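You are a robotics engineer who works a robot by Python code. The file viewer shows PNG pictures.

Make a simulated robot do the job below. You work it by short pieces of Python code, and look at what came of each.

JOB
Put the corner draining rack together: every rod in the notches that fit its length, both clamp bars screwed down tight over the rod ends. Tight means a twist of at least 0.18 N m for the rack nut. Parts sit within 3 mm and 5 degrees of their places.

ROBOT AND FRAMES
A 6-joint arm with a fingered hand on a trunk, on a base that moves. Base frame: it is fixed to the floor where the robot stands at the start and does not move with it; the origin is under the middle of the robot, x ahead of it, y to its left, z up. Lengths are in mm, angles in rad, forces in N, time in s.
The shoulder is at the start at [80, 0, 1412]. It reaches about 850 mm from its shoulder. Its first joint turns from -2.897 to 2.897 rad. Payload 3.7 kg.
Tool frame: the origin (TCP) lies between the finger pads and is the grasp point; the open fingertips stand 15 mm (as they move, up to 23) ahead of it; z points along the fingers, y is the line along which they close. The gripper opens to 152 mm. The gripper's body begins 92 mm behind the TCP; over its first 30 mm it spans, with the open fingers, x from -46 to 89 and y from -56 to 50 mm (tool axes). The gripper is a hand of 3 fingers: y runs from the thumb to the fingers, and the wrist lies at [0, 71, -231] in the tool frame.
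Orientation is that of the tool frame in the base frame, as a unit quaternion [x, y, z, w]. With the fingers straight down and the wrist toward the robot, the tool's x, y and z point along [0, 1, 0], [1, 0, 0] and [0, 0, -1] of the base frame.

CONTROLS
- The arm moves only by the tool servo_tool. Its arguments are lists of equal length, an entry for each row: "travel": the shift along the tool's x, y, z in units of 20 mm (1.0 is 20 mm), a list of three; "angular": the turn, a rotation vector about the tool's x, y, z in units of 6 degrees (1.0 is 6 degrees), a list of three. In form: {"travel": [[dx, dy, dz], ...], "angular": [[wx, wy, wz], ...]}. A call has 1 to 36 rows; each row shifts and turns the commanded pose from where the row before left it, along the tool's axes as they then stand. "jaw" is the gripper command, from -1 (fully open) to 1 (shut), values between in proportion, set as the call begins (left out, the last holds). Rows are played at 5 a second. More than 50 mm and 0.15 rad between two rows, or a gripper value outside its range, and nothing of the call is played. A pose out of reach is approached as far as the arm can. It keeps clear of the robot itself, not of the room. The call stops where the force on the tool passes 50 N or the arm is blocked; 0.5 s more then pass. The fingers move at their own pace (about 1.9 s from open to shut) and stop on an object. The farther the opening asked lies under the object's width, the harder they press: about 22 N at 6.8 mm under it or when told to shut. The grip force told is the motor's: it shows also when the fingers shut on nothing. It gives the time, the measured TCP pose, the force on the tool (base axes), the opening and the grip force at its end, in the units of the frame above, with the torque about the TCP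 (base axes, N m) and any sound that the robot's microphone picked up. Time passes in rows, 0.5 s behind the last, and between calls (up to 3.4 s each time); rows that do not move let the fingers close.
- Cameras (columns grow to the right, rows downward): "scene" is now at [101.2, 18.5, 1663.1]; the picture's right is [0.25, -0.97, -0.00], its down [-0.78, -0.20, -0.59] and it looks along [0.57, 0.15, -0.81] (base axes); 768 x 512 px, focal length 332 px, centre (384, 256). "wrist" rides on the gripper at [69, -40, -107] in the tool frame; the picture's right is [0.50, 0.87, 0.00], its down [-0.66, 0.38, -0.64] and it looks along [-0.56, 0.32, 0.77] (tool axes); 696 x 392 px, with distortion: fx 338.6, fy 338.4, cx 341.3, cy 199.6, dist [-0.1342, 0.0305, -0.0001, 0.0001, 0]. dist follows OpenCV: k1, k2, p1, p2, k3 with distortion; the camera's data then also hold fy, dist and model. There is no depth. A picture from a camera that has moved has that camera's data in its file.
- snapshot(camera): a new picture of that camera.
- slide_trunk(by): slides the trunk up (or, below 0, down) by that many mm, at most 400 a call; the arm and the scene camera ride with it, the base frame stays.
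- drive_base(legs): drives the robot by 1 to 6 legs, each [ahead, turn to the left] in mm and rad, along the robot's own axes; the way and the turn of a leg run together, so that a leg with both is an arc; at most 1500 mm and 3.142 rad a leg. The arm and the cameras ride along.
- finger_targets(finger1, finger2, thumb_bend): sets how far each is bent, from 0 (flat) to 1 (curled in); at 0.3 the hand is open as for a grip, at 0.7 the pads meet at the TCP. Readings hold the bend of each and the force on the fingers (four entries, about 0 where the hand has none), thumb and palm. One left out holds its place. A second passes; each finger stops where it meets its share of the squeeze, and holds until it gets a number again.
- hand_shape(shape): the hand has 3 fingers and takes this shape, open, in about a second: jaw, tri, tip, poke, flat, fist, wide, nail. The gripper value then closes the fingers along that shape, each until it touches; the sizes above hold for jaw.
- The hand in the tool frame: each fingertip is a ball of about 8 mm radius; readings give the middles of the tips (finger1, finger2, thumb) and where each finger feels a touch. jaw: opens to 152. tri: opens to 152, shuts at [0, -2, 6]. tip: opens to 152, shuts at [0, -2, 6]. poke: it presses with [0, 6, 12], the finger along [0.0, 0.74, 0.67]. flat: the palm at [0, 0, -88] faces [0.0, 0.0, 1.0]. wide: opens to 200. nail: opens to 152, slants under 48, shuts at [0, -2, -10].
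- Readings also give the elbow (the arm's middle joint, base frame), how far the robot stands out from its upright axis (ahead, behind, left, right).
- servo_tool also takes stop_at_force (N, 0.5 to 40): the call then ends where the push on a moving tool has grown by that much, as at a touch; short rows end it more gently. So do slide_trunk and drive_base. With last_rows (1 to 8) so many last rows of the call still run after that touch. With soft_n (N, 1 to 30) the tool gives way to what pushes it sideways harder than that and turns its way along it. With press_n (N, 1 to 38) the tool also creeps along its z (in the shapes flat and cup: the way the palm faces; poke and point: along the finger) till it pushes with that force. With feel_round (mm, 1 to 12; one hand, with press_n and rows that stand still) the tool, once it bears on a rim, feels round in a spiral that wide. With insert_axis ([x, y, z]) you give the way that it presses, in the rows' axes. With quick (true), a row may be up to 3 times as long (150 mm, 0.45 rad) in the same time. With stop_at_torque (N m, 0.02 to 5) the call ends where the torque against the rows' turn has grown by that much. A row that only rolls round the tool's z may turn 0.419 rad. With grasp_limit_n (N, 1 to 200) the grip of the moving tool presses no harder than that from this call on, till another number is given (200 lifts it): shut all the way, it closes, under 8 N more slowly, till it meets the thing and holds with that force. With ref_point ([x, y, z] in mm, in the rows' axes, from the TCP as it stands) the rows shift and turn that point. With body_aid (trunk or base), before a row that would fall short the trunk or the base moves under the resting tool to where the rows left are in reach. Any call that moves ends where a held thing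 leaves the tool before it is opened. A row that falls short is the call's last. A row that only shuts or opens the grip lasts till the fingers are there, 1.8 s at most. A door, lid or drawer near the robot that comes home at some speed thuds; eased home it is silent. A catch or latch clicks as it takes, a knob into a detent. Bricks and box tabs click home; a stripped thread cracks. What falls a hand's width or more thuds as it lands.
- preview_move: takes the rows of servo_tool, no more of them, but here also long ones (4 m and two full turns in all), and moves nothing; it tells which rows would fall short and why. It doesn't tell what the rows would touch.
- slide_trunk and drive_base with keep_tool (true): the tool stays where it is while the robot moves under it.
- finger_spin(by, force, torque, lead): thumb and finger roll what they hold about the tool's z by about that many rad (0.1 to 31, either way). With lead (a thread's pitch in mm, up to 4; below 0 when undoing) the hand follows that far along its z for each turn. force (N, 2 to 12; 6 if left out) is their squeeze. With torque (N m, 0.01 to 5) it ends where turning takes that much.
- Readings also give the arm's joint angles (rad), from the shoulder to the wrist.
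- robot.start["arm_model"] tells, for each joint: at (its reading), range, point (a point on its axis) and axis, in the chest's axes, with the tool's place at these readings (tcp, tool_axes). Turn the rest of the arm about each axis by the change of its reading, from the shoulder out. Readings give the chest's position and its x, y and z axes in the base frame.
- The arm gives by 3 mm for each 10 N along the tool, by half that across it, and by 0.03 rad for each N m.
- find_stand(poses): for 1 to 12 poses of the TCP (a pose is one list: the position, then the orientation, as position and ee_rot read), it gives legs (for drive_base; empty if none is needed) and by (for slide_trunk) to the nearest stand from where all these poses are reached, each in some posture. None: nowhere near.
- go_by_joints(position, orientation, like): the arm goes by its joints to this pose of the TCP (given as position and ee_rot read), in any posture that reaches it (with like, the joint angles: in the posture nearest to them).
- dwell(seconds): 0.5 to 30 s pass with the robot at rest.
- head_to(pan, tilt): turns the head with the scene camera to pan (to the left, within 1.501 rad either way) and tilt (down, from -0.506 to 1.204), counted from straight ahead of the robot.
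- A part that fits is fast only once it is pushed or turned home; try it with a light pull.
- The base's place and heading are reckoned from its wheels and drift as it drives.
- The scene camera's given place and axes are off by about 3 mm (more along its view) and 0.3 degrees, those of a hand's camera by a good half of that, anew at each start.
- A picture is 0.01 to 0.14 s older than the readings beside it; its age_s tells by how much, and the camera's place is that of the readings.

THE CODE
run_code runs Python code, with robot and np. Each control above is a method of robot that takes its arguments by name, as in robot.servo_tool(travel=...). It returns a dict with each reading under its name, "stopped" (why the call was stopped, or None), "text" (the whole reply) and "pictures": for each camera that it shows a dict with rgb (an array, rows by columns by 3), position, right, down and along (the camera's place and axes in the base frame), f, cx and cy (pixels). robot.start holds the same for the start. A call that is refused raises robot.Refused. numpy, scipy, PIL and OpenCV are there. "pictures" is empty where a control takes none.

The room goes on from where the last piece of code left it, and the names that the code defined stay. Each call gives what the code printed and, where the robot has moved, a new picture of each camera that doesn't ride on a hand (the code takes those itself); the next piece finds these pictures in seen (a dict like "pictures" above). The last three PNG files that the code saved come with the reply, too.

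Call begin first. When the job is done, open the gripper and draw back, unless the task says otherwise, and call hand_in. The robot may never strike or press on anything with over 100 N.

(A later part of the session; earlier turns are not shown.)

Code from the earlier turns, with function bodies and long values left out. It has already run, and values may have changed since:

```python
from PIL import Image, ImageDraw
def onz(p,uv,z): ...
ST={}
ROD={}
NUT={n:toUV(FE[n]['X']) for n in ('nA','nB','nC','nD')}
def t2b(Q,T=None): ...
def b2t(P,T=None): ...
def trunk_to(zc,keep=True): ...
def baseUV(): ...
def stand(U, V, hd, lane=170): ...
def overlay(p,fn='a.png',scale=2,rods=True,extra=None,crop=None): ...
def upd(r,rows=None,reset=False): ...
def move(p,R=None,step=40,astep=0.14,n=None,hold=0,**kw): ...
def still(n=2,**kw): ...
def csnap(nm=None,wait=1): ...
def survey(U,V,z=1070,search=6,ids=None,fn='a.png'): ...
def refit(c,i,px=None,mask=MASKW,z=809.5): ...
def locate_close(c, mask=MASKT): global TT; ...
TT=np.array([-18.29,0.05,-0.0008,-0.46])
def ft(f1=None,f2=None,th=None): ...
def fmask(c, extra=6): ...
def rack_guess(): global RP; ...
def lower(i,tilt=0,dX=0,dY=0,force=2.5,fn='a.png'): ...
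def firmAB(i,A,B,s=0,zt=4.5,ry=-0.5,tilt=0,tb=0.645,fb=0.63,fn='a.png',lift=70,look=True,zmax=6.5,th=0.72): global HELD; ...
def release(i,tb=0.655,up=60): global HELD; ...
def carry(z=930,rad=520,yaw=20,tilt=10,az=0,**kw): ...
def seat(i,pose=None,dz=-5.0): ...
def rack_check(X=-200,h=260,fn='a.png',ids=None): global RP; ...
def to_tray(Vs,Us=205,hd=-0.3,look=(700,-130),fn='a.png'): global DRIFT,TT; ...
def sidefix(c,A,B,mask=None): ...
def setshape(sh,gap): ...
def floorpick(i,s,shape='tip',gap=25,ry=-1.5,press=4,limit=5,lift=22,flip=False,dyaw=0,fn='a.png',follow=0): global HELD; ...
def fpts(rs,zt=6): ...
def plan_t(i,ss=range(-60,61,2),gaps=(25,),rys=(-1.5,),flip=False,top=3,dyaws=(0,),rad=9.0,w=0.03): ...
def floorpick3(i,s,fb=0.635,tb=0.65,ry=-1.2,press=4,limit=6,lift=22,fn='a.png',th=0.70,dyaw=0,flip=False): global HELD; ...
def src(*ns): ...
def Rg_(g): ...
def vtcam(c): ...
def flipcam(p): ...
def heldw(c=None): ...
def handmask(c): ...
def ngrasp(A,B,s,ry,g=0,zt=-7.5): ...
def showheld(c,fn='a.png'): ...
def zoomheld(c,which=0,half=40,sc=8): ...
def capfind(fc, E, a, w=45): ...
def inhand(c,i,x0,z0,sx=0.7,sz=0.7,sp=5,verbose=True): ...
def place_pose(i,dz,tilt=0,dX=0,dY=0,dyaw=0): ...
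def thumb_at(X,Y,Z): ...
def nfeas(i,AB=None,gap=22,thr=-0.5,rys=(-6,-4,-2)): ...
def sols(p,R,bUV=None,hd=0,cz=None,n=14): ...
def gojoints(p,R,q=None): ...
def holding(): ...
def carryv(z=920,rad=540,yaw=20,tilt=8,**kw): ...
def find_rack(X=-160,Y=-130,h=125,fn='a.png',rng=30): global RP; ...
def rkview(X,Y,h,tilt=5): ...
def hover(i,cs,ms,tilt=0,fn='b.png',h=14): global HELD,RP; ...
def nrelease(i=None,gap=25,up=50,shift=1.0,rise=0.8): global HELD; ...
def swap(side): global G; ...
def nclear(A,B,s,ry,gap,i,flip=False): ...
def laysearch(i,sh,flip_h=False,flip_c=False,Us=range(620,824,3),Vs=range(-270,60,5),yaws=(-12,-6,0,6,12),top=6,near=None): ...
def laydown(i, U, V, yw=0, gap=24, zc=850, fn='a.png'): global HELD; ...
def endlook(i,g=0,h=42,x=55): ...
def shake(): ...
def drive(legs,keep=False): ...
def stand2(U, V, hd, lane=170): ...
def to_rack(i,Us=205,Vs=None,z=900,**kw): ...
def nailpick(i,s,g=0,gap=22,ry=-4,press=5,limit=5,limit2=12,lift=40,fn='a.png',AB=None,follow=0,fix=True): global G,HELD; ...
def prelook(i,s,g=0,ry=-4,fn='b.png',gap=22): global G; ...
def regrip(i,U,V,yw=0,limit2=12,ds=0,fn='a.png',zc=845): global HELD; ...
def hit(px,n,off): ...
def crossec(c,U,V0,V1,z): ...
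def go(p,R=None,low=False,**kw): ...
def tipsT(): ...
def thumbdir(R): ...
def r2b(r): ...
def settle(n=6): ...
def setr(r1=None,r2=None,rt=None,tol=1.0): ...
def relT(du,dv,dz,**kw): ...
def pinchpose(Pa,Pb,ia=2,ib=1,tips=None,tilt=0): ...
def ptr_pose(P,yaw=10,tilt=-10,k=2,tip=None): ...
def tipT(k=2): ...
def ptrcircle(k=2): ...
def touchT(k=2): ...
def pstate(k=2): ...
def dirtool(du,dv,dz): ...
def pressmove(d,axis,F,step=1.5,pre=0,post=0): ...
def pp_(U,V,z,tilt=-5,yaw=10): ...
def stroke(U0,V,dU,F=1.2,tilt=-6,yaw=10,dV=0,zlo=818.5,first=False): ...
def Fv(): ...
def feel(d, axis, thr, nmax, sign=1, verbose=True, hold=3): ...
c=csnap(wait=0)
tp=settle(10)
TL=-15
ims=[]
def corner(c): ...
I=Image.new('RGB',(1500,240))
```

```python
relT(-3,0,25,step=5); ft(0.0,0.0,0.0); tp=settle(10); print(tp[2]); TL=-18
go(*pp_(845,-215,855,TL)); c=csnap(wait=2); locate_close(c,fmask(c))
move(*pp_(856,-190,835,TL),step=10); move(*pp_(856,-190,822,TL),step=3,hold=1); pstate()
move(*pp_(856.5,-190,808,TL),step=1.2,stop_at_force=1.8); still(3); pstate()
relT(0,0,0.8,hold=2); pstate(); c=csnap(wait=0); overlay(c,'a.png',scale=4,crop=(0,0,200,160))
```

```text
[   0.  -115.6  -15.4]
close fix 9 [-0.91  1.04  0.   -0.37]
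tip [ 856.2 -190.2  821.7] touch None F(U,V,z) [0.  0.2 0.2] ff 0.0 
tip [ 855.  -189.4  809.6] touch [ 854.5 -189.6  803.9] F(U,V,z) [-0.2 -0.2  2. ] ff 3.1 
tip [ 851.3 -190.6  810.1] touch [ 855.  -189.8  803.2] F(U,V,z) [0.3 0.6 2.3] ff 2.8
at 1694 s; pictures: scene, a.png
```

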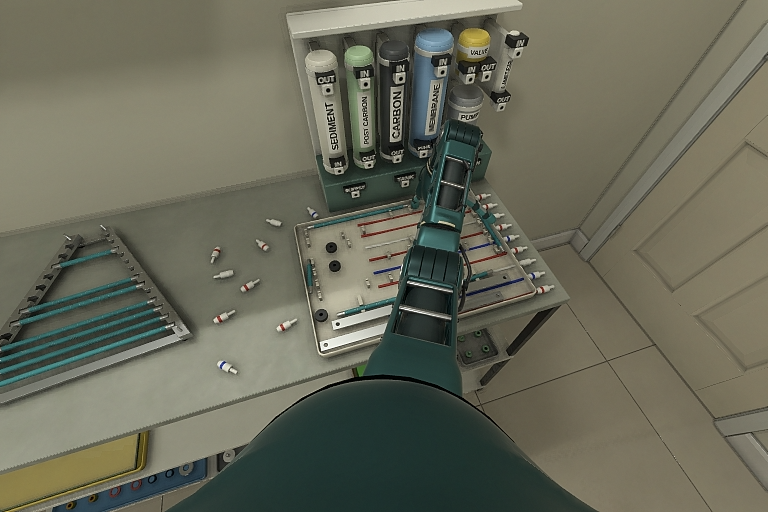

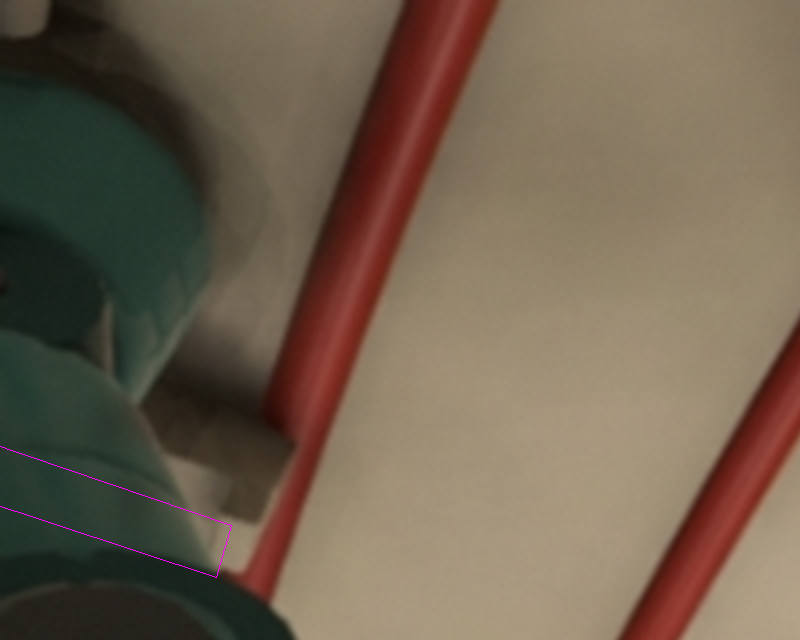

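```python
relT(0,0,30,step=4); upd(robot.hand_shape(shape='wide')); still(2,jaw=-1); tp=settle(10); print(tp); TL=-16
go(*pp_(845,-215,855,TL)); c=csnap(wait=2); locate_close(c,fmask(c)); print(tipsT().round())
move(*pp_(856,-190,835,TL),step=10); move(*pp_(856,-190,822,TL),step=3,hold=1); pstate()
move(*pp_(856.5,-190,808,TL),step=1.2,stop_at_force=1.8); still(3); pstate()
relT(0,0,0.8,hold=3); pstate(); print(ST['r']['fingertips'][2]); c=csnap(wait=0); overlay(c,'a.png',scale=4,crop=(0,0,200,160))
```

```text
[[  95.3   54.5   -8.2]
 [ -95.1   54.5   -9.1]
 [   0.  -107.8  -11.2]]
close fix 8 [-0.23  0.52  0.    0.13]
[[ 707. -336.  896.]
 [ 674. -149.  897.]
 [ 844. -215.  854.]]
tip [ 856.6 -190.1  822.7] touch None F(U,V,z) [ 0.2  0.3 -0.8] ff 0.0 
tip [ 857.9 -189.3  812.3] touch [ 864.9 -189.   811. ] F(U,V,z) [-0.2 -0.2  1.2] ff 1.2 
tip [ 857.7 -189.6  813.1] touch None F(U,V,z) [0.1 0.4 0.4] ff 0.0 
[0.0, -107.8, -11.2]
at 1706 s; pictures: scene, a.png
```

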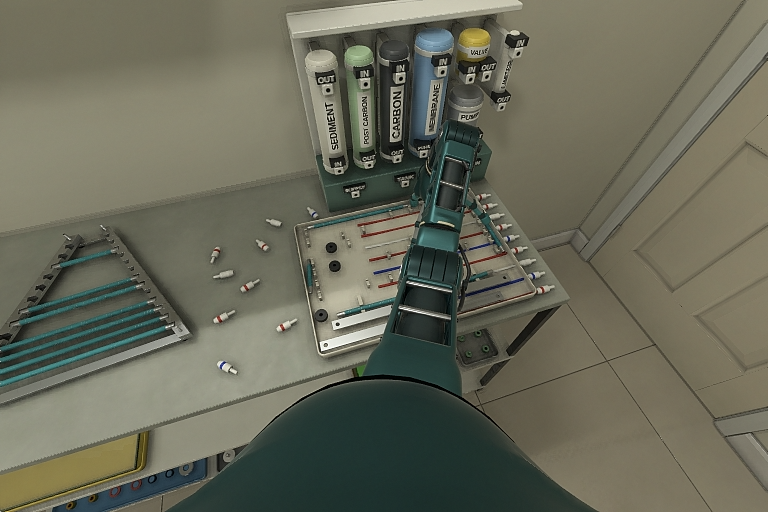

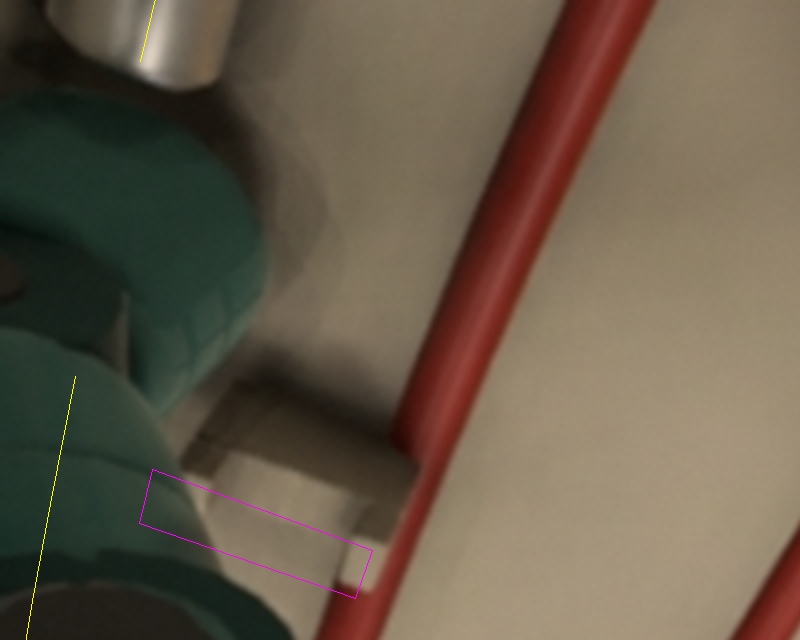

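```python
relT(-0.7,0,-1.3,step=0.7,hold=3); pstate()
def corner(c): return Image.fromarray(np.clip(c['rgb']*1.8,0,255).astype(np.uint8)).crop((0,0,120,96)).resize((300,240),Image.LANCZOS)
ims=[]
for d in ((0,-7,0),(-2,-2.5,0),(-4,-3,0),(-5,-3,0),(-6,-3,0)):
    relT(*d,step=0.8,hold=3); pstate(); ims.append(corner(csnap(wait=0)))
    if abs(Fv()[1])>2: break
I=Image.new('RGB',(1500,240)); [I.paste(im,(300*k,0)) for k,im in enumerate(ims)]; I.save('a.png')
```

```text
tip [ 858.  -189.   811.7] touch [ 861.1 -188.1  803.8] F(U,V,z) [ 0.1 -0.3  0.8] ff 0.5 
tip [ 857.3 -197.4  812.1] touch [ 860.5 -198.6  805.3] F(U,V,z) [-0.   0.3  0.2] ff 0.5 
tip [ 855.7 -199.6  810.8] touch [ 858.8 -202.8  806.3] F(U,V,z) [-0.2 -0.1  0.4] ff 0.4 
tip [ 850.9 -202.   811.1] touch [ 854.5 -201.7  804. ] F(U,V,z) [ 0.3 -0.1  0.8] ff 0.6 
tip [ 844.8 -205.   812. ] touch [ 850.6 -206.6  804.5] F(U,V,z) [0.4 0.  0.9] ff 0.5 
tip [ 838.9 -208.1  811.8] touch [ 844.3 -207.9  804.2] F(U,V,z) [ 0.1 -0.   0.7] ff 1.5
at 1719 s; pictures: scene, a.png
```

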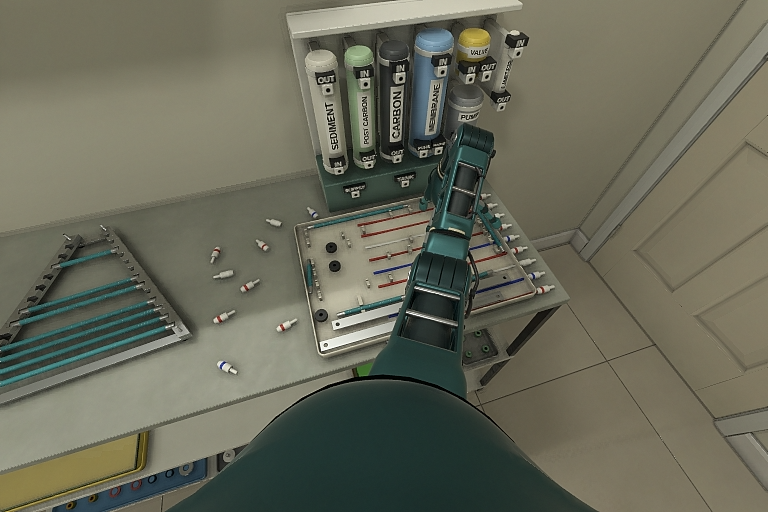

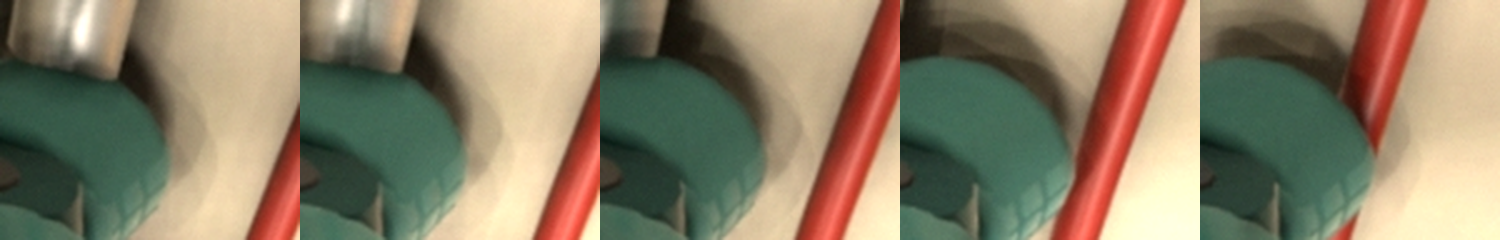

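```python
relT(0,0,40,step=8); c=survey(790,-190,z=1080,fn=None); refit(c,1); overlay(c,'b.png',crop=(300,50,600,200),scale=4)
still(1,jaw=-1); tp=settle(); TL=-23; print(sols(*pp_(857,-250,820,TL),n=6))
go(*pp_(835,-250,885,TL)); go(*pp_(853,-250,845,TL)); c=csnap(wait=2); locate_close(c,fmask(c))
move(*pp_(853,-250,830,TL),step=8); move(*pp_(853,-250,823.0,TL),step=2); move(*pp_(855.5,-250,823.0,TL),step=2,hold=2); pstate()
feel((0.5,0,0),0,0.5,12,-1); relT(-1.0,0,0)
feel((0,0,-0.5),2,0.6,12,1)
def corner(c): return Image.fromarray(np.clip(c['rgb']*1.8,0,255).astype(np.uint8)).crop((0,0,120,96)).resize((300,240),Image.LANCZOS)
ims=[corner(csnap(wait=0))]
for k in range(4):
    if tipT()[2]<816: break
    pressmove([-3,0,0],[0,0,-1],1.0,step=0.5); pstate(); ims.append(corner(csnap(wait=0)))
I=Image.new('RGB',(1500,240)); [I.paste(im,(300*k,0)) for k,im in enumerate(ims)]; I.save('a.png')
```

```text
tray 13 / 16 [-1.564779e+02 -1.403360e+01  5.500000e-03 -8.250000e-02] res px 0.13
rod 1 [ 860.4 -206.7  809.5] [ 860.3 -315.2  809.5] moved [-0.3 -4.4  0. ] [ 0.  -3.9  0. ] L 108.4 23 1 1 8.8
[]
close fix 7 [-0.12  0.1   0.    0.13]
tip [ 850.8 -247.4  825.8] touch None F(U,V,z) [-0.6  0.7  0.7] ff 0.1 
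nothing felt tip [ 851.5 -245.6  826.9] touch None F(U,V,z) [ 0.  -0.1  0.3] ff 0.0 
nothing felt tip [ 850.  -244.7  821.6] touch None F(U,V,z) [ 0.2 -0.  -0.2] ff 0.0 
tip [ 847.1 -244.   819.5] touch None F(U,V,z) [ 0.2  0.6 -0.2] ff 0.1 
tip [ 842.3 -245.1  816.1] touch None F(U,V,z) [0.  0.8 0.6] ff 0.0
at 1759 s; pictures: scene, b.png, a.png
```

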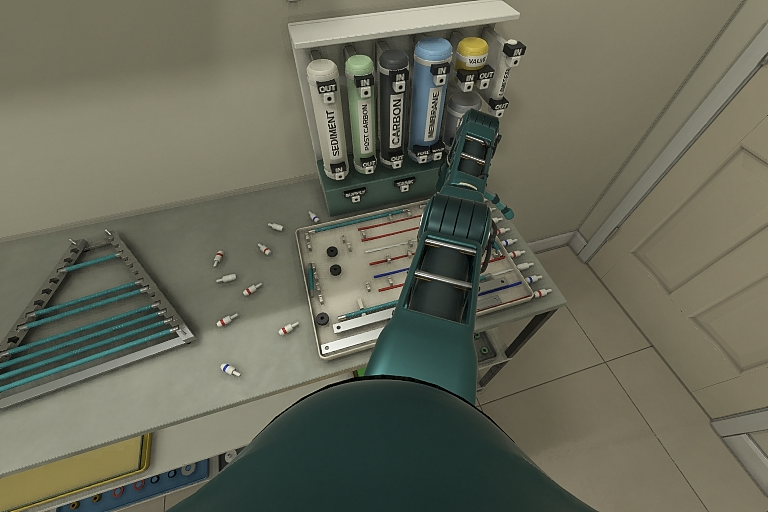

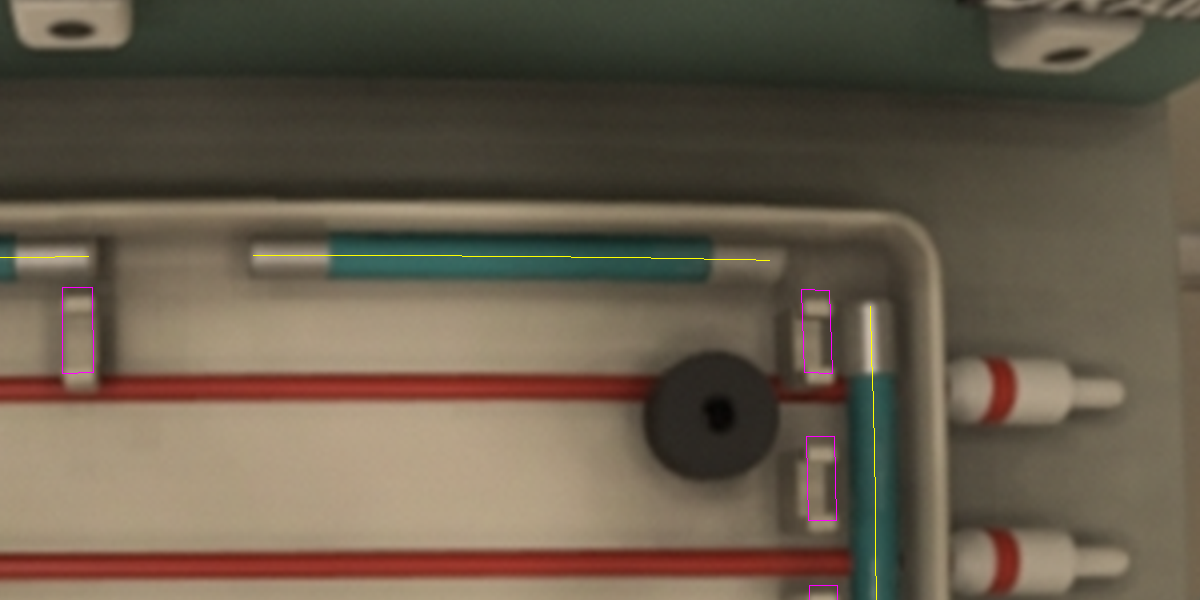

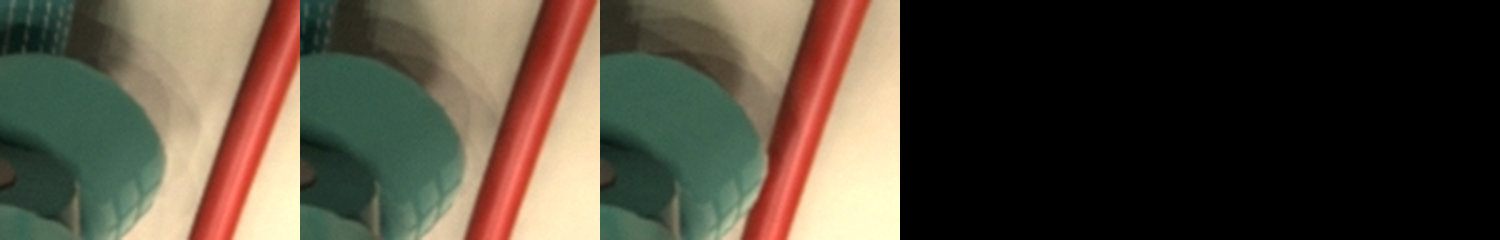

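```python
relT(-15,0,60,step=10); print(ST['r']['chest position']); trunk_to(1250)
carry(z=950); stand(228,-60,-0.15); trunk_to(1200)
c=survey(790,-190,z=1080,fn=None,search=20); print(baseUV()); refit(c,1); overlay(c,'b.png')
still(1,jaw=-1); tp=settle(); TL=-23; print(sols(*pp_(857,-250,820,TL),n=6))
```

```text
[28.1, 104.4, 1206.0]
trunk None [27.4, 105.5, 1248.7] [595.6, -185.3, 907.7]
stand [223. -56.] -0.141
trunk None [71.8, -45.0, 1201.9] [593.0, -52.2, 949.6]
tray 13 / 17 [-1.592348e+02 -1.300500e+01  5.900000e-03  3.573000e-01] res px 0.16
tray 13 / 13 [-1.592341e+02 -1.300890e+01  5.900000e-03  3.582000e-01] res px 0.16
[225.97673041 -57.43381439]
rod 1 [ 860.5 -206.6  809.5] [ 860.3 -315.4  809.5] moved [ 0.1  0.1 -0. ] [ 0.  -0.3  0. ] L 108.8 23 1 1 8.9
[([0.25, 0.8, 0.0, 1.31, 0.16, -1.85, 2.64], 0.16)]
at 1782 s; pictures: scene, b.png
```

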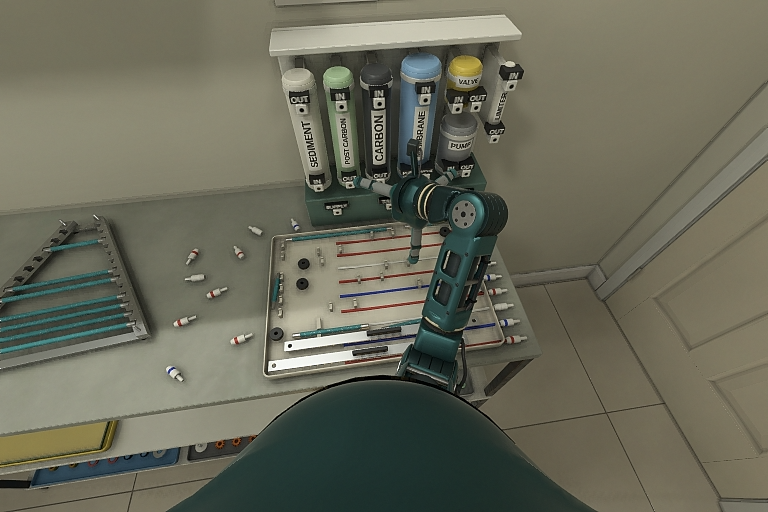

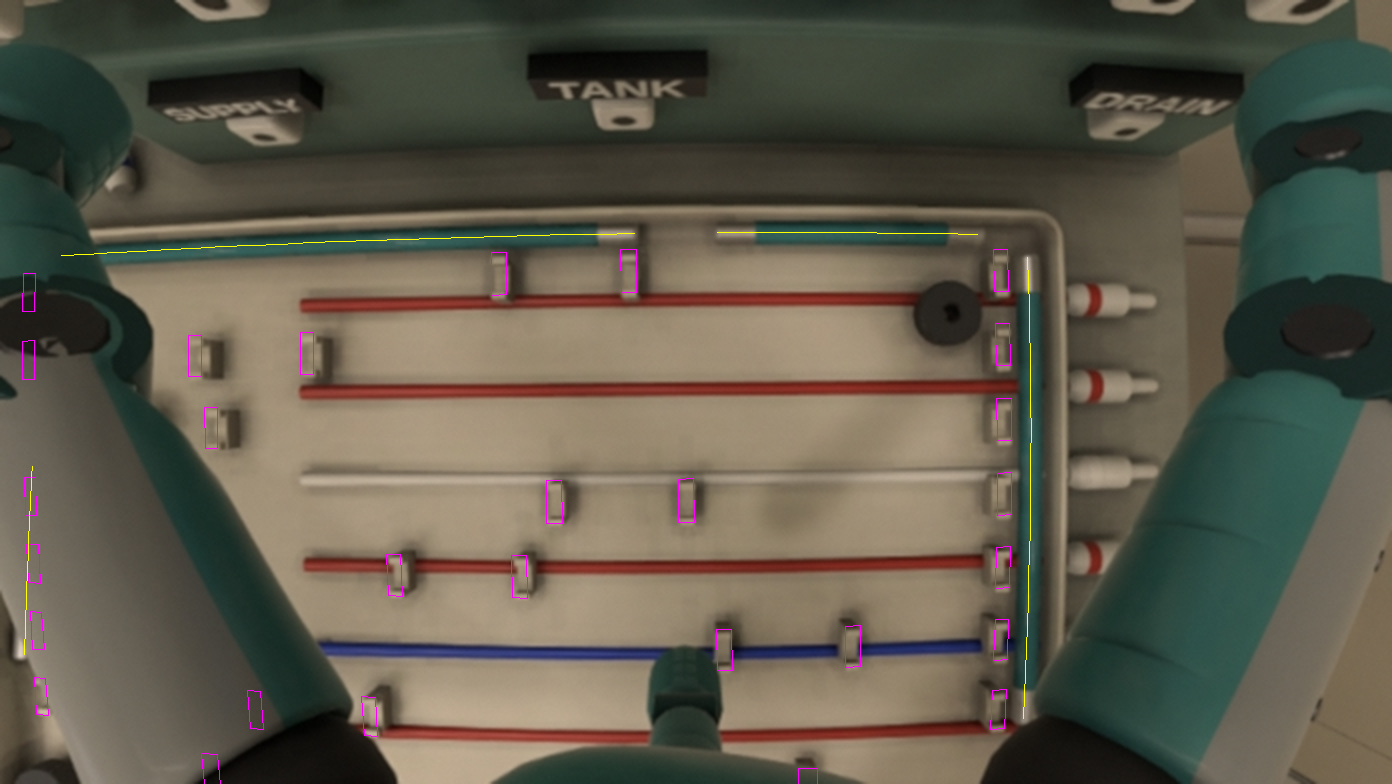

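```python
trunk_to(1275); TL=-23; YW=0
def pp_(U,V,z,tilt=None,yaw=None): return ptr_pose([U,V,z],tilt=TL if tilt is None else tilt,yaw=YW if yaw is None else yaw,tip=tp[2])
print(sols(*pp_(857,-250,820),n=6))
go(*pp_(835,-250,880)); go(*pp_(853,-250,845)); c=csnap(wait=2); locate_close(c,fmask(c))
move(*pp_(853,-250,830),step=8); move(*pp_(853,-250,823.0),step=2); move(*pp_(855.0,-250,823.0),step=2,hold=2); pstate()
feel((0.5,0,0),0,0.5,12,-1); relT(-1.0,0,0)
feel((0,0,-0.5),2,0.6,12,1)
ims=[corner(csnap(wait=0))]
for k in range(4):
    if tipT()[2]<816: break
    pressmove([-3,0,0],[0,0,-1],1.0,step=0.5); pstate(); ims.append(corner(csnap(wait=0)))
I=Image.new('RGB',(1500,240)); [I.paste(im,(300*k,0)) for k,im in enumerate(ims)]; I.save('a.png')
```

```text
trunk None [71.6, -46.3, 1272.5] [659.4, -104.3, 947.8]
[([0.22, 0.71, 0.0, 1.22, 0.1, -1.64, 2.8], 0.2)]
close fix 6 [-0.44  1.27  0.   -0.02]
tip [ 854.9 -249.9  822.9] touch None F(U,V,z) [-0.1 -0.2 -0.2] ff 0.1 
tip [ 858.5 -249.   823.4] touch [ 866.4 -248.6  820.8] F(U,V,z) [-1.2  0.3  0.4] ff 0.7 
tip [ 857.5 -249.1  821.6] touch [ 863.1 -245.   814.2] F(U,V,z) [ 0.1 -0.   1.2] ff 0.5 
tip [ 853.8 -248.2  821.4] touch [ 859.1 -244.1  813.3] F(U,V,z) [-0.6  0.6  0.2] ff 0.7 
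tip [ 852.  -249.5  821.4] touch [ 857.  -247.4  813.2] F(U,V,z) [-1.1  0.7  1.2] ff 2.1 
tip [ 848.5 -250.2  820.4] touch None F(U,V,z) [ 0.   0.2 -0.7] ff 0.0 
tip [ 845.4 -250.5  817.9] touch None F(U,V,z) [ 0.   0.1 -0.8] ff 0.1
at 1811 s; pictures: scene, a.png
```

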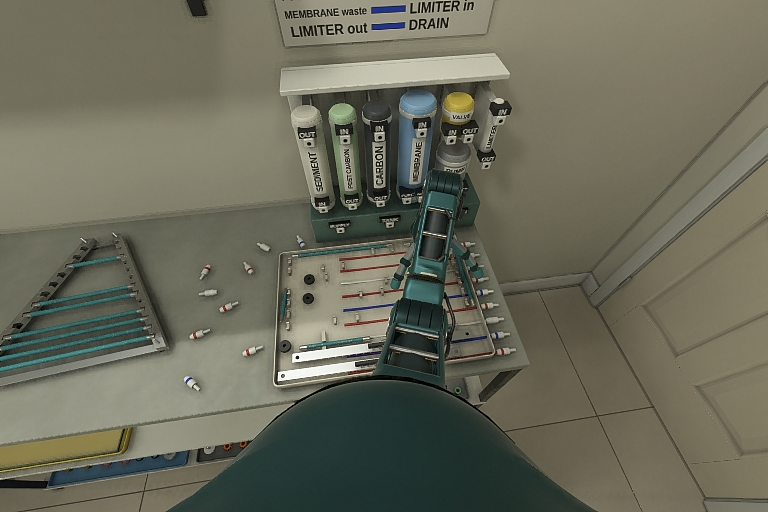

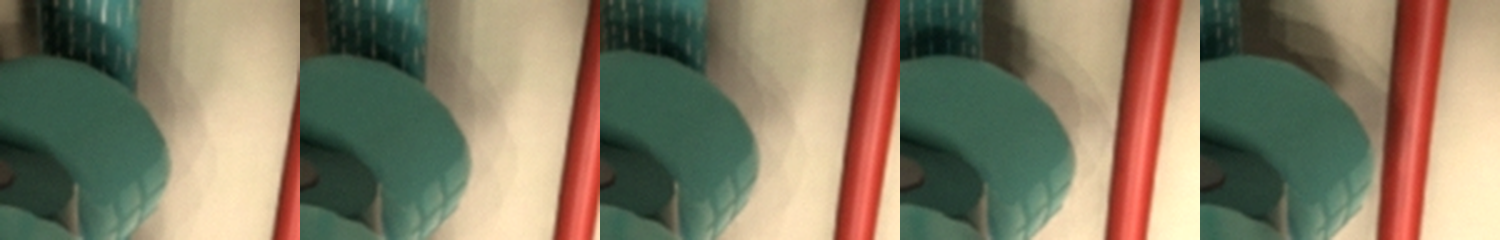

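```python
relT(0,0,8,step=2); move(*pp_(853,-250,825),step=3); move(*pp_(857.5,-250,823.5),step=2,hold=2); pstate(); ims=[corner(csnap(wait=0))]
feel((0,0,-0.6),2,0.7,14,1); ims.append(corner(csnap(wait=0)))
for k in range(3):
    relT(-3,0,-0.5 if k==0 else 0,step=0.6,hold=3); pstate(); ims.append(corner(csnap(wait=0)))
I=Image.new('RGB',(1500,240)); [I.paste(im,(300*k,0)) for k,im in enumerate(ims)]; I.save('a.png')
```

```text
tip [ 855.4 -249.7  822.8] touch None F(U,V,z) [-0.3 -0.4  0.2] ff 0.1 
tip [ 855.1 -249.5  821.7] touch [ 859.  -252.8  813.5] F(U,V,z) [0.3 0.2 0.7] ff 0.5 
tip [ 854.2 -249.2  821.9] touch [ 858.  -250.4  812.9] F(U,V,z) [0.2 0.  1.1] ff 1.1 
tip [ 851.4 -249.1  821.7] touch [ 855.4 -251.5  812.4] F(U,V,z) [ 0.1 -0.2  1.3] ff 1.7 
tip [ 846.6 -248.3  821.3] touch None F(U,V,z) [-0.1  0.5 -0.1] ff 0.2
at 1823 s; pictures: scene, a.png
```

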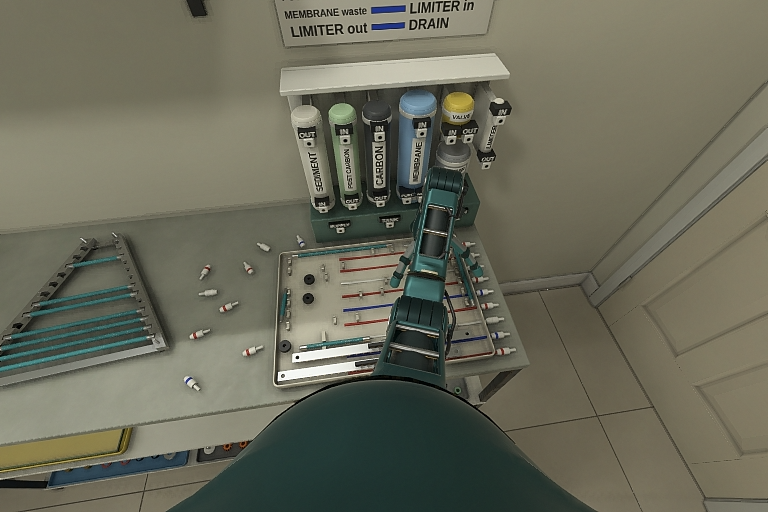

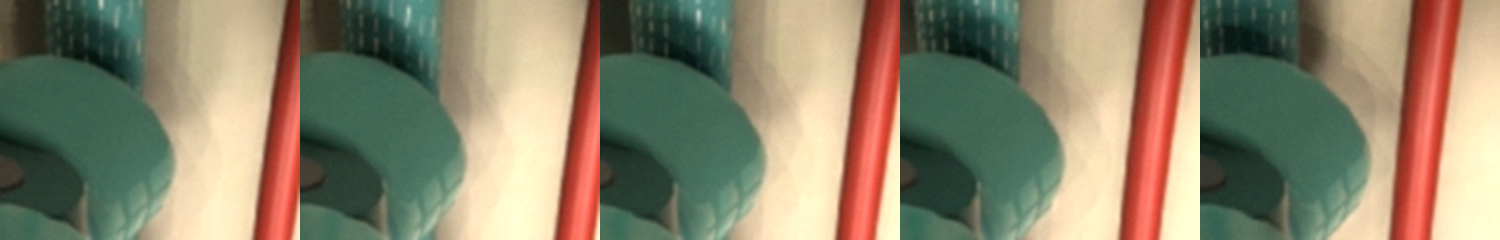

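```python
relT(0,0,8,step=2); tp=settle(); print(tp[2]); move(*pp_(853,-250,825),step=3); move(*pp_(857.0,-250,824),step=2,hold=2); pstate(); ims=[corner(csnap(wait=0))]
feel((0,0,-0.7),2,0.8,16,1); ims.append(corner(csnap(wait=0)))
for k in range(3):
    relT(-3,0,0.3 if k==0 else 0,step=0.6,hold=3); pstate(); ims.append(corner(csnap(wait=0)))
I=Image.new('RGB',(1500,240)); [I.paste(im,(300*k,0)) for k,im in enumerate(ims)]; I.save('a.png')
```

```text
[  -0.2 -107.8  -10.6]
tip [ 856.9 -249.2  824. ] touch None F(U,V,z) [-0.1 -0.  -0.2] ff 0.1 
tip [ 857.5 -249.5  819.5] touch [ 861.5 -249.8  817.6] F(U,V,z) [-0.6 -0.   1. ] ff 1.2 
tip [ 854.3 -249.7  820.2] touch [ 853.3 -250.   814. ] F(U,V,z) [0.2 0.2 0.8] ff 0.8 
tip [ 852.2 -249.9  819.6] touch [ 851.1 -250.9  813.3] F(U,V,z) [ 0.2 -0.1  0.7] ff 0.9 
tip [ 848.5 -250.7  819.9] touch [ 849.6 -250.1  813.9] F(U,V,z) [0.6 0.2 1.6] ff 1.4
at 1843 s; pictures: scene, a.png
```

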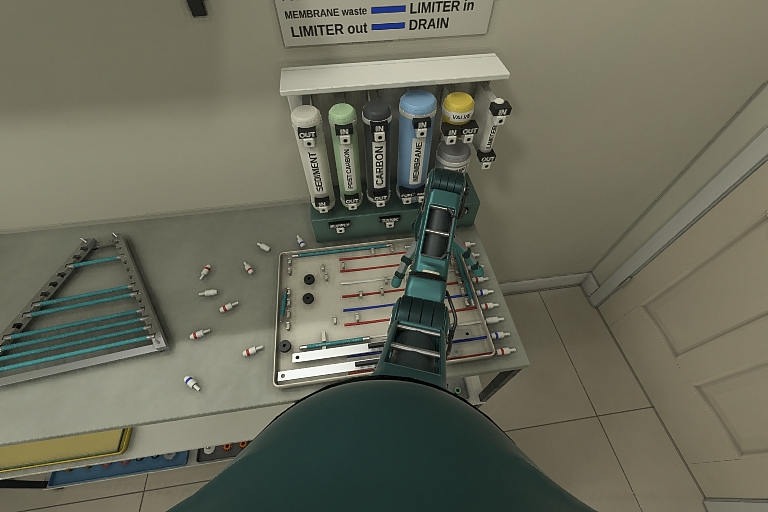

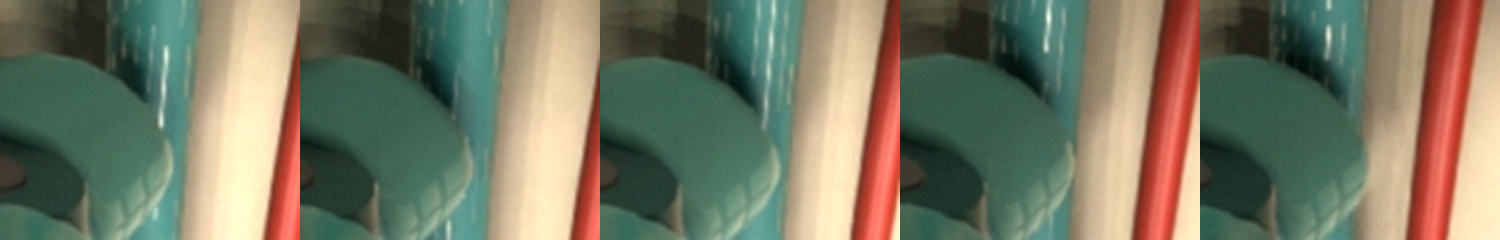

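```python
relT(0,0,8,step=2); tp=settle(); move(*pp_(853,-225,827),step=6); move(*pp_(857.0,-225,824),step=2,hold=2); pstate()
feel((0,0,-1.0),2,1.2,6,1)
for k in range(6):
    relT(-1.2,0,-1.2,step=0.6,hold=3); 
    if Fv()[2]>1.5: relT(-1.5,0,0.5,step=0.6,hold=2)
    pstate()
    if tipT()[2]<813.5: break
ims=[corner(csnap(wait=0))]
if tipT()[2]<816:
    z=max(813,tipT()[2])
    for U,V in ((835,-226),(818,-230),(803,-236)):
        move(*pp_(U,V,z),step=2.5,stop_at_force=3); pstate()
relT(0,0,35,step=6); c=survey(790,-220,z=1080,fn='a.png')
```

```text
tip [ 857.  -225.4  824.4] touch None F(U,V,z) [-0.4  0.  -0.1] ff 0.0 
tip [ 857.3 -226.   818.2] touch [ 860.4 -224.9  817.3] F(U,V,z) [-0.1  0.5  1.5] ff 1.7 
tip [ 856.3 -225.6  816.1] touch None F(U,V,z) [0.3 0.1 0.9] ff 0.1 
tip [ 854.9 -225.9  814.7] touch None F(U,V,z) [0.  0.2 0.1] ff 0.1 
tip [ 853.8 -226.1  813.6] touch None F(U,V,z) [ 0.   0.4 -0.1] ff 0.2 
tip [ 852.3 -226.4  812.5] touch None F(U,V,z) [ 0.1  0.2 -0. ] ff 0.0 
tip [ 835.5 -227.   813.1] touch None F(U,V,z) [-0.5 -0.9 -1.2] ff 0.2 
tip [ 819.1 -230.7  812.7] touch None F(U,V,z) [-0.3 -0.6 -0.2] ff 0.2 
tip [ 803.2 -236.8  813. ] touch None F(U,V,z) [-0.2 -0.2 -0.5] ff 0.1 
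tray 10 / 11 [-1.594879e+02 -1.279520e+01  8.000000e-03 -2.063000e-01] res px 0.17
at 1869 s; pictures: scene, a.png
```

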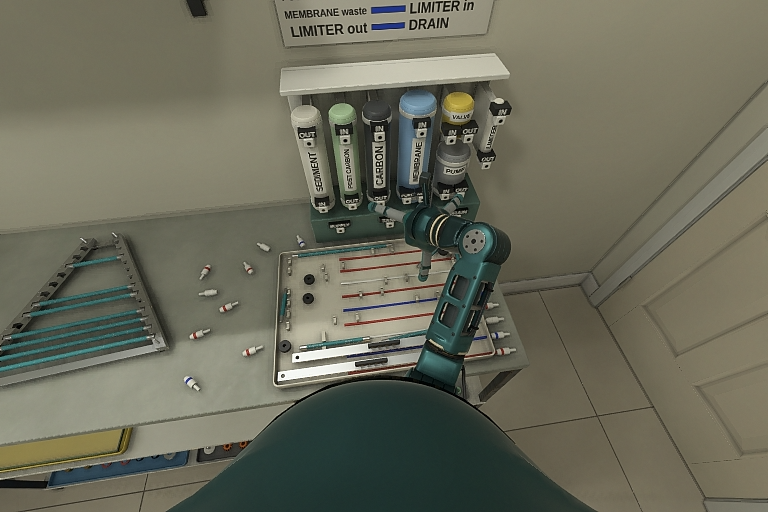

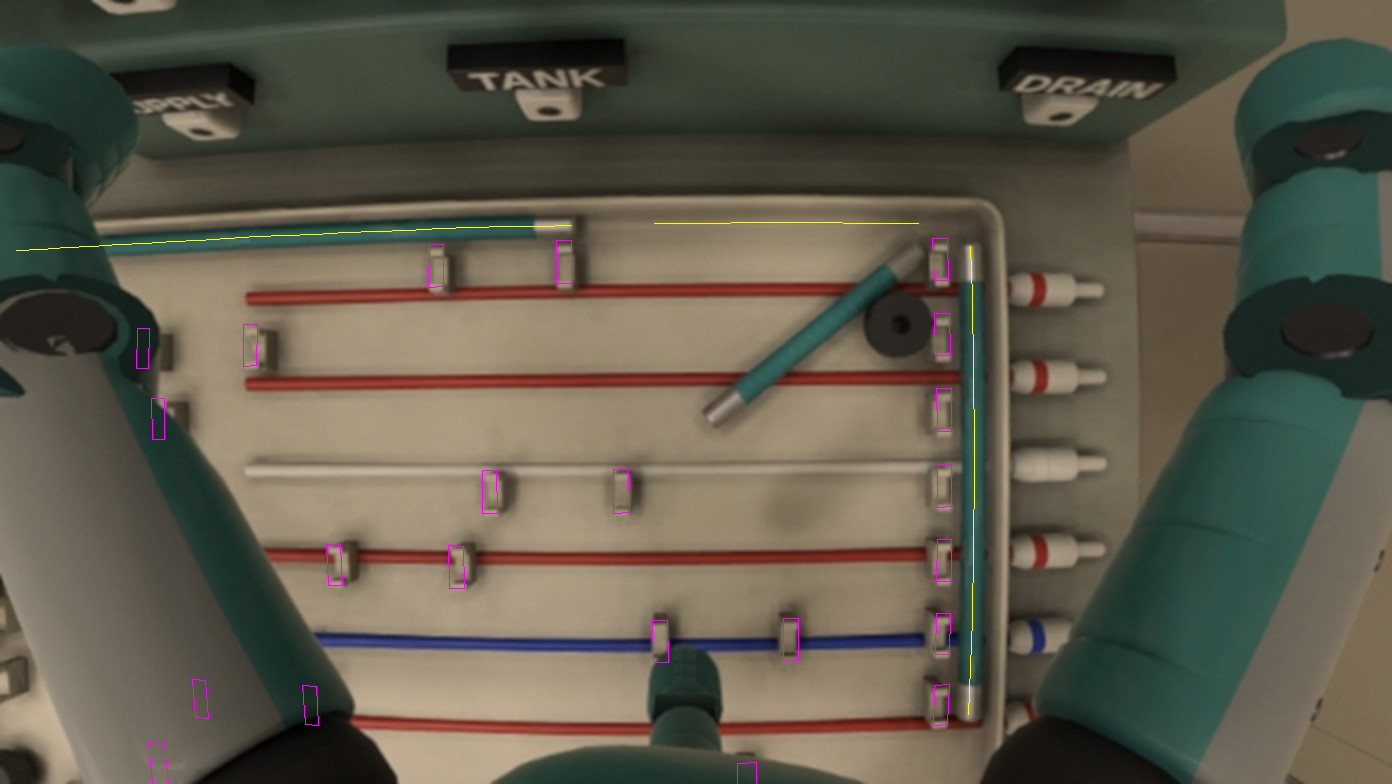

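```python
refit(c,1,px=((708,418),(915,250)))
X=b2t(onz(c,np.array([899,324.])/2,818+TT[3])); print(X); NUT['nD']=np.r_[X[:2],NUT['nD'][2]]
nfeas(1,thr=0)
A,B=[t2b(P) for P in ROD[1]]; p,R=ngrasp(A,B,-20,-4); print(thumbdir(R),sols(p,R,n=6))
```

```text
rod 1 [ 781.4 -227.9  809.5] [ 848.4 -313.9  809.5] moved [-79.1 -21.3   0. ] [-12.    1.5   0. ] L 109.0 24 1 1 9.1
[ 817.56159615 -303.30284573  818.        ]
1 norm [(-40, 9.8, -6), (-36, 6.5, -6), (-32, 3.1, -6)]
1 flip [(0, 0.3, -2), (-4, 1.7, -2), (-8, 3.4, -2), (-12, 5.4, -2), (-16, 7.5, -2), (-20, 9.6, -2), (-24, 11.3, -2), (-28, 13.2, -2), (-32, 15.1, -2), (-36, 17.2, -2)]
38 [([0.34, 0.64, 0.0, 1.11, 0.63, -1.45, 2.01], 0.56)]
at 1869 s; pictures: none, as the robot has not moved
```

```python
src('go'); print(ROD[1]); nfeas(1)
prelook(1,-37,0,ry=-5.5)
```

```text
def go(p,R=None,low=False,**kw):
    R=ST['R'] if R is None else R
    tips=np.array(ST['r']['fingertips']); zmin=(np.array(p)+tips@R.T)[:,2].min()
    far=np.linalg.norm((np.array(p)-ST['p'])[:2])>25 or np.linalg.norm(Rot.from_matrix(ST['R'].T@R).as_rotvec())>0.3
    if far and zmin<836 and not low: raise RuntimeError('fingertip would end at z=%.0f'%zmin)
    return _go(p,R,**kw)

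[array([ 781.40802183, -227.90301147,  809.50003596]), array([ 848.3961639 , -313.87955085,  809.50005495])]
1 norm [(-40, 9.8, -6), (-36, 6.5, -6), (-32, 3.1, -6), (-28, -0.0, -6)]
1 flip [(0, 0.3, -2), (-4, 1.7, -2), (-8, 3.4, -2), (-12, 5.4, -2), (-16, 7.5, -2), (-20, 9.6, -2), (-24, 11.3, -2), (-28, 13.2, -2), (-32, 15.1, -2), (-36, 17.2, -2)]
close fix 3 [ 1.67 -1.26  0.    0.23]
at 1877 s; pictures: scene, b.png
```

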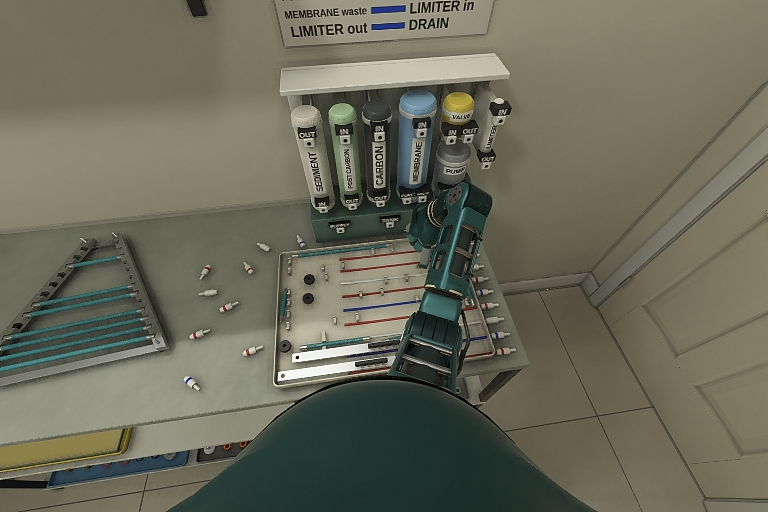

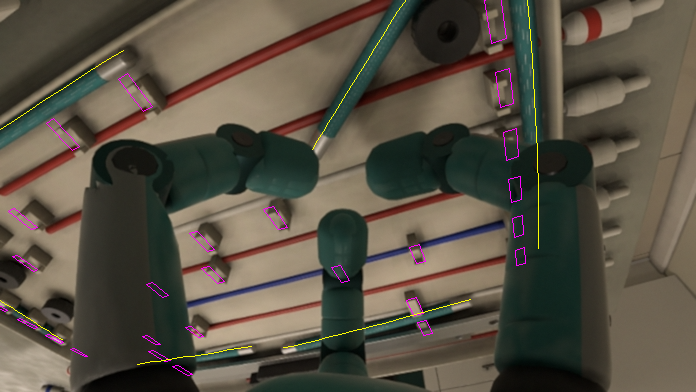

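```python
refit(ST.get('c') or csnap(wait=1),1,mask=fmask(csnap(wait=0),2))
ok=nailpick(1,-34,0,ry=-5.5); print(ok)
```

```text
rod 1 [ 779.1 -226.8  809.5] [ 846.7 -312.8  809.5] moved [-2.3  1.1  0. ] [-1.7  1.1 -0. ] L 111.2 19 1 0 9.5
side fix [ 1.   -0.29] 22
z 801.0 F [0.17, 0.19, 3.6] T [0.02, -0.01, 0.01] gap 22.2 ff 0.0 [1.2, 2.3, 0.1, 0.0, 1.9, 0.1] [[15.8, 8.7, -9.9], [-15.7, 8.7, -9.3], [-0.2, -18.6, -10.3]] [[16.1, 9.9, -2.3], [-16.0, 9.6, -2.2], [-0.6, -18.9, -2.4]]  []
z 803.0 F [-0.54, -0.64, 5.38] T [0.0, -0.04, -0.02] gap 8.8 ff 5.0 [7.6, 7.1, 0.0, 0.0, 6.5, 0.1] [[8.3, 4.0, -10.5], [-6.6, 3.4, -10.4], [0.4, -17.3, -10.6]] [[3.9, 2.4, -6.2], [-4.0, 2.3, -6.3], [0.5, -12.0, -6.6]]  []
z 803.0 F [-0.1, -0.41, 4.18] T [0.0, -0.01, -0.03] gap 8.8 ff 4.8 [7.7, 7.2, 0.0, 0.0, 6.5, 0.0] [[8.3, 4.0, -10.5], [-6.6, 3.4, -10.4], [0.4, -17.3, -10.6]] [[4.5, 1.5, -5.9], [-4.4, 2.2, -6.3], [0.4, -11.8, -8.6]]  []
z 842.1 F [-0.1, 0.19, -0.2] T [-0.04, 0.01, -0.03] gap 8.4 ff 5.6 [5.5, 6.0, 0.0, 0.0, 4.9, 0.0] [[8.3, 4.0, -10.5], [-6.6, 3.4, -10.4], [0.4, -17.3, -10.6]] [[2.6, 1.7, -4.9], [-3.1, 0.7, -4.8], [-0.3, -12.3, -8.6]]  []
inhand [-20.9  -7.   -6.6] [88.4 -6.5 -7.7] n 16 w 9.46 ends [] res 0.21 [-0.   0.   0.1  0.1 -0.1]
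True
at 1890 s; pictures: scene, a.png
```

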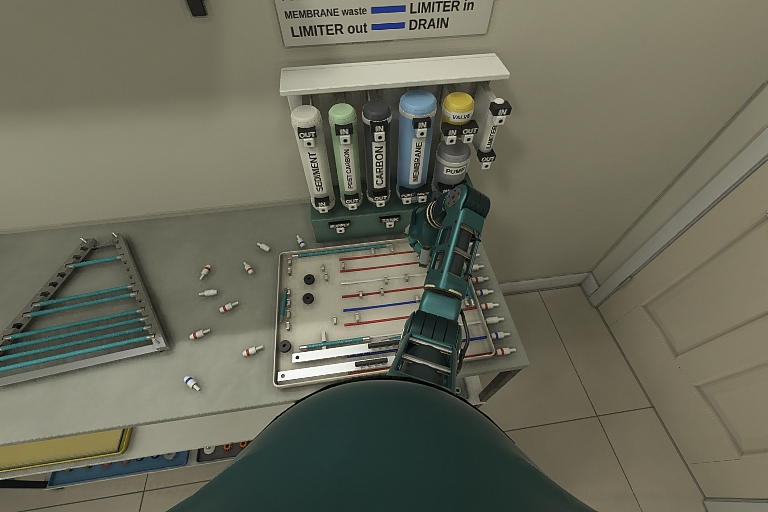

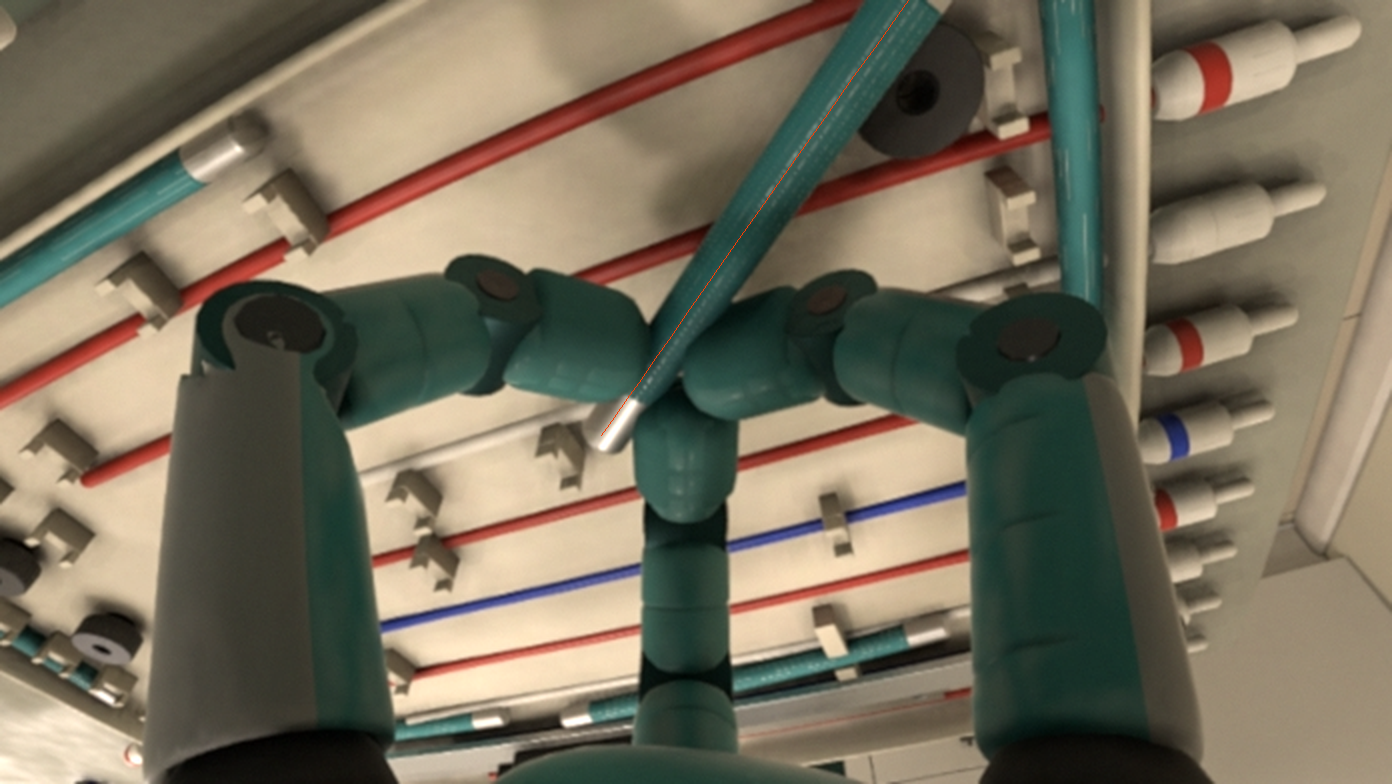

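```python
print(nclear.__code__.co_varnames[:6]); 
ok=laydown(1,795,-143,3); print(ok); nfeas(1)
```

```text
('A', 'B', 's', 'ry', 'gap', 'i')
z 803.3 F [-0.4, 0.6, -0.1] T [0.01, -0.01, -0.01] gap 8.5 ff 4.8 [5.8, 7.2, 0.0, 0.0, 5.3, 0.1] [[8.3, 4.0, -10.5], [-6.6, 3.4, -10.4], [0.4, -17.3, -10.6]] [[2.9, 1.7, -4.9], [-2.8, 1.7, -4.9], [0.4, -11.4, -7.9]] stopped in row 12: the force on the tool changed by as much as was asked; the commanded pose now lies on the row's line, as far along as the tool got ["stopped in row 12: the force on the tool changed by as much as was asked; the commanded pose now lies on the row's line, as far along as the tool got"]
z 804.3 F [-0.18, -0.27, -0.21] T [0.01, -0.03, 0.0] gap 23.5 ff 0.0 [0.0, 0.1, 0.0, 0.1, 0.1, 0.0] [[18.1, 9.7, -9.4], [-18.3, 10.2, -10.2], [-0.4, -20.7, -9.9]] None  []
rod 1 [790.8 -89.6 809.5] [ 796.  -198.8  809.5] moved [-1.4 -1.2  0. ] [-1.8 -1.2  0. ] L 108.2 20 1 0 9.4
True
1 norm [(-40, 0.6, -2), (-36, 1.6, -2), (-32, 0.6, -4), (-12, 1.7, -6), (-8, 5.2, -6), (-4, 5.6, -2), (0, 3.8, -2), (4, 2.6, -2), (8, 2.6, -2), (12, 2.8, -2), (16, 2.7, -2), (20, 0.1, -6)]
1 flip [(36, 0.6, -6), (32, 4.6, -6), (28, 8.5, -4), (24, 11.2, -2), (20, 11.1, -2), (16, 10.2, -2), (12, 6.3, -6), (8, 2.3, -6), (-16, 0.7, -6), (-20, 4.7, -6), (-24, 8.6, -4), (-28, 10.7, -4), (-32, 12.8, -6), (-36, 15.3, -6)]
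at 1904 s; pictures: scene, a.png
```

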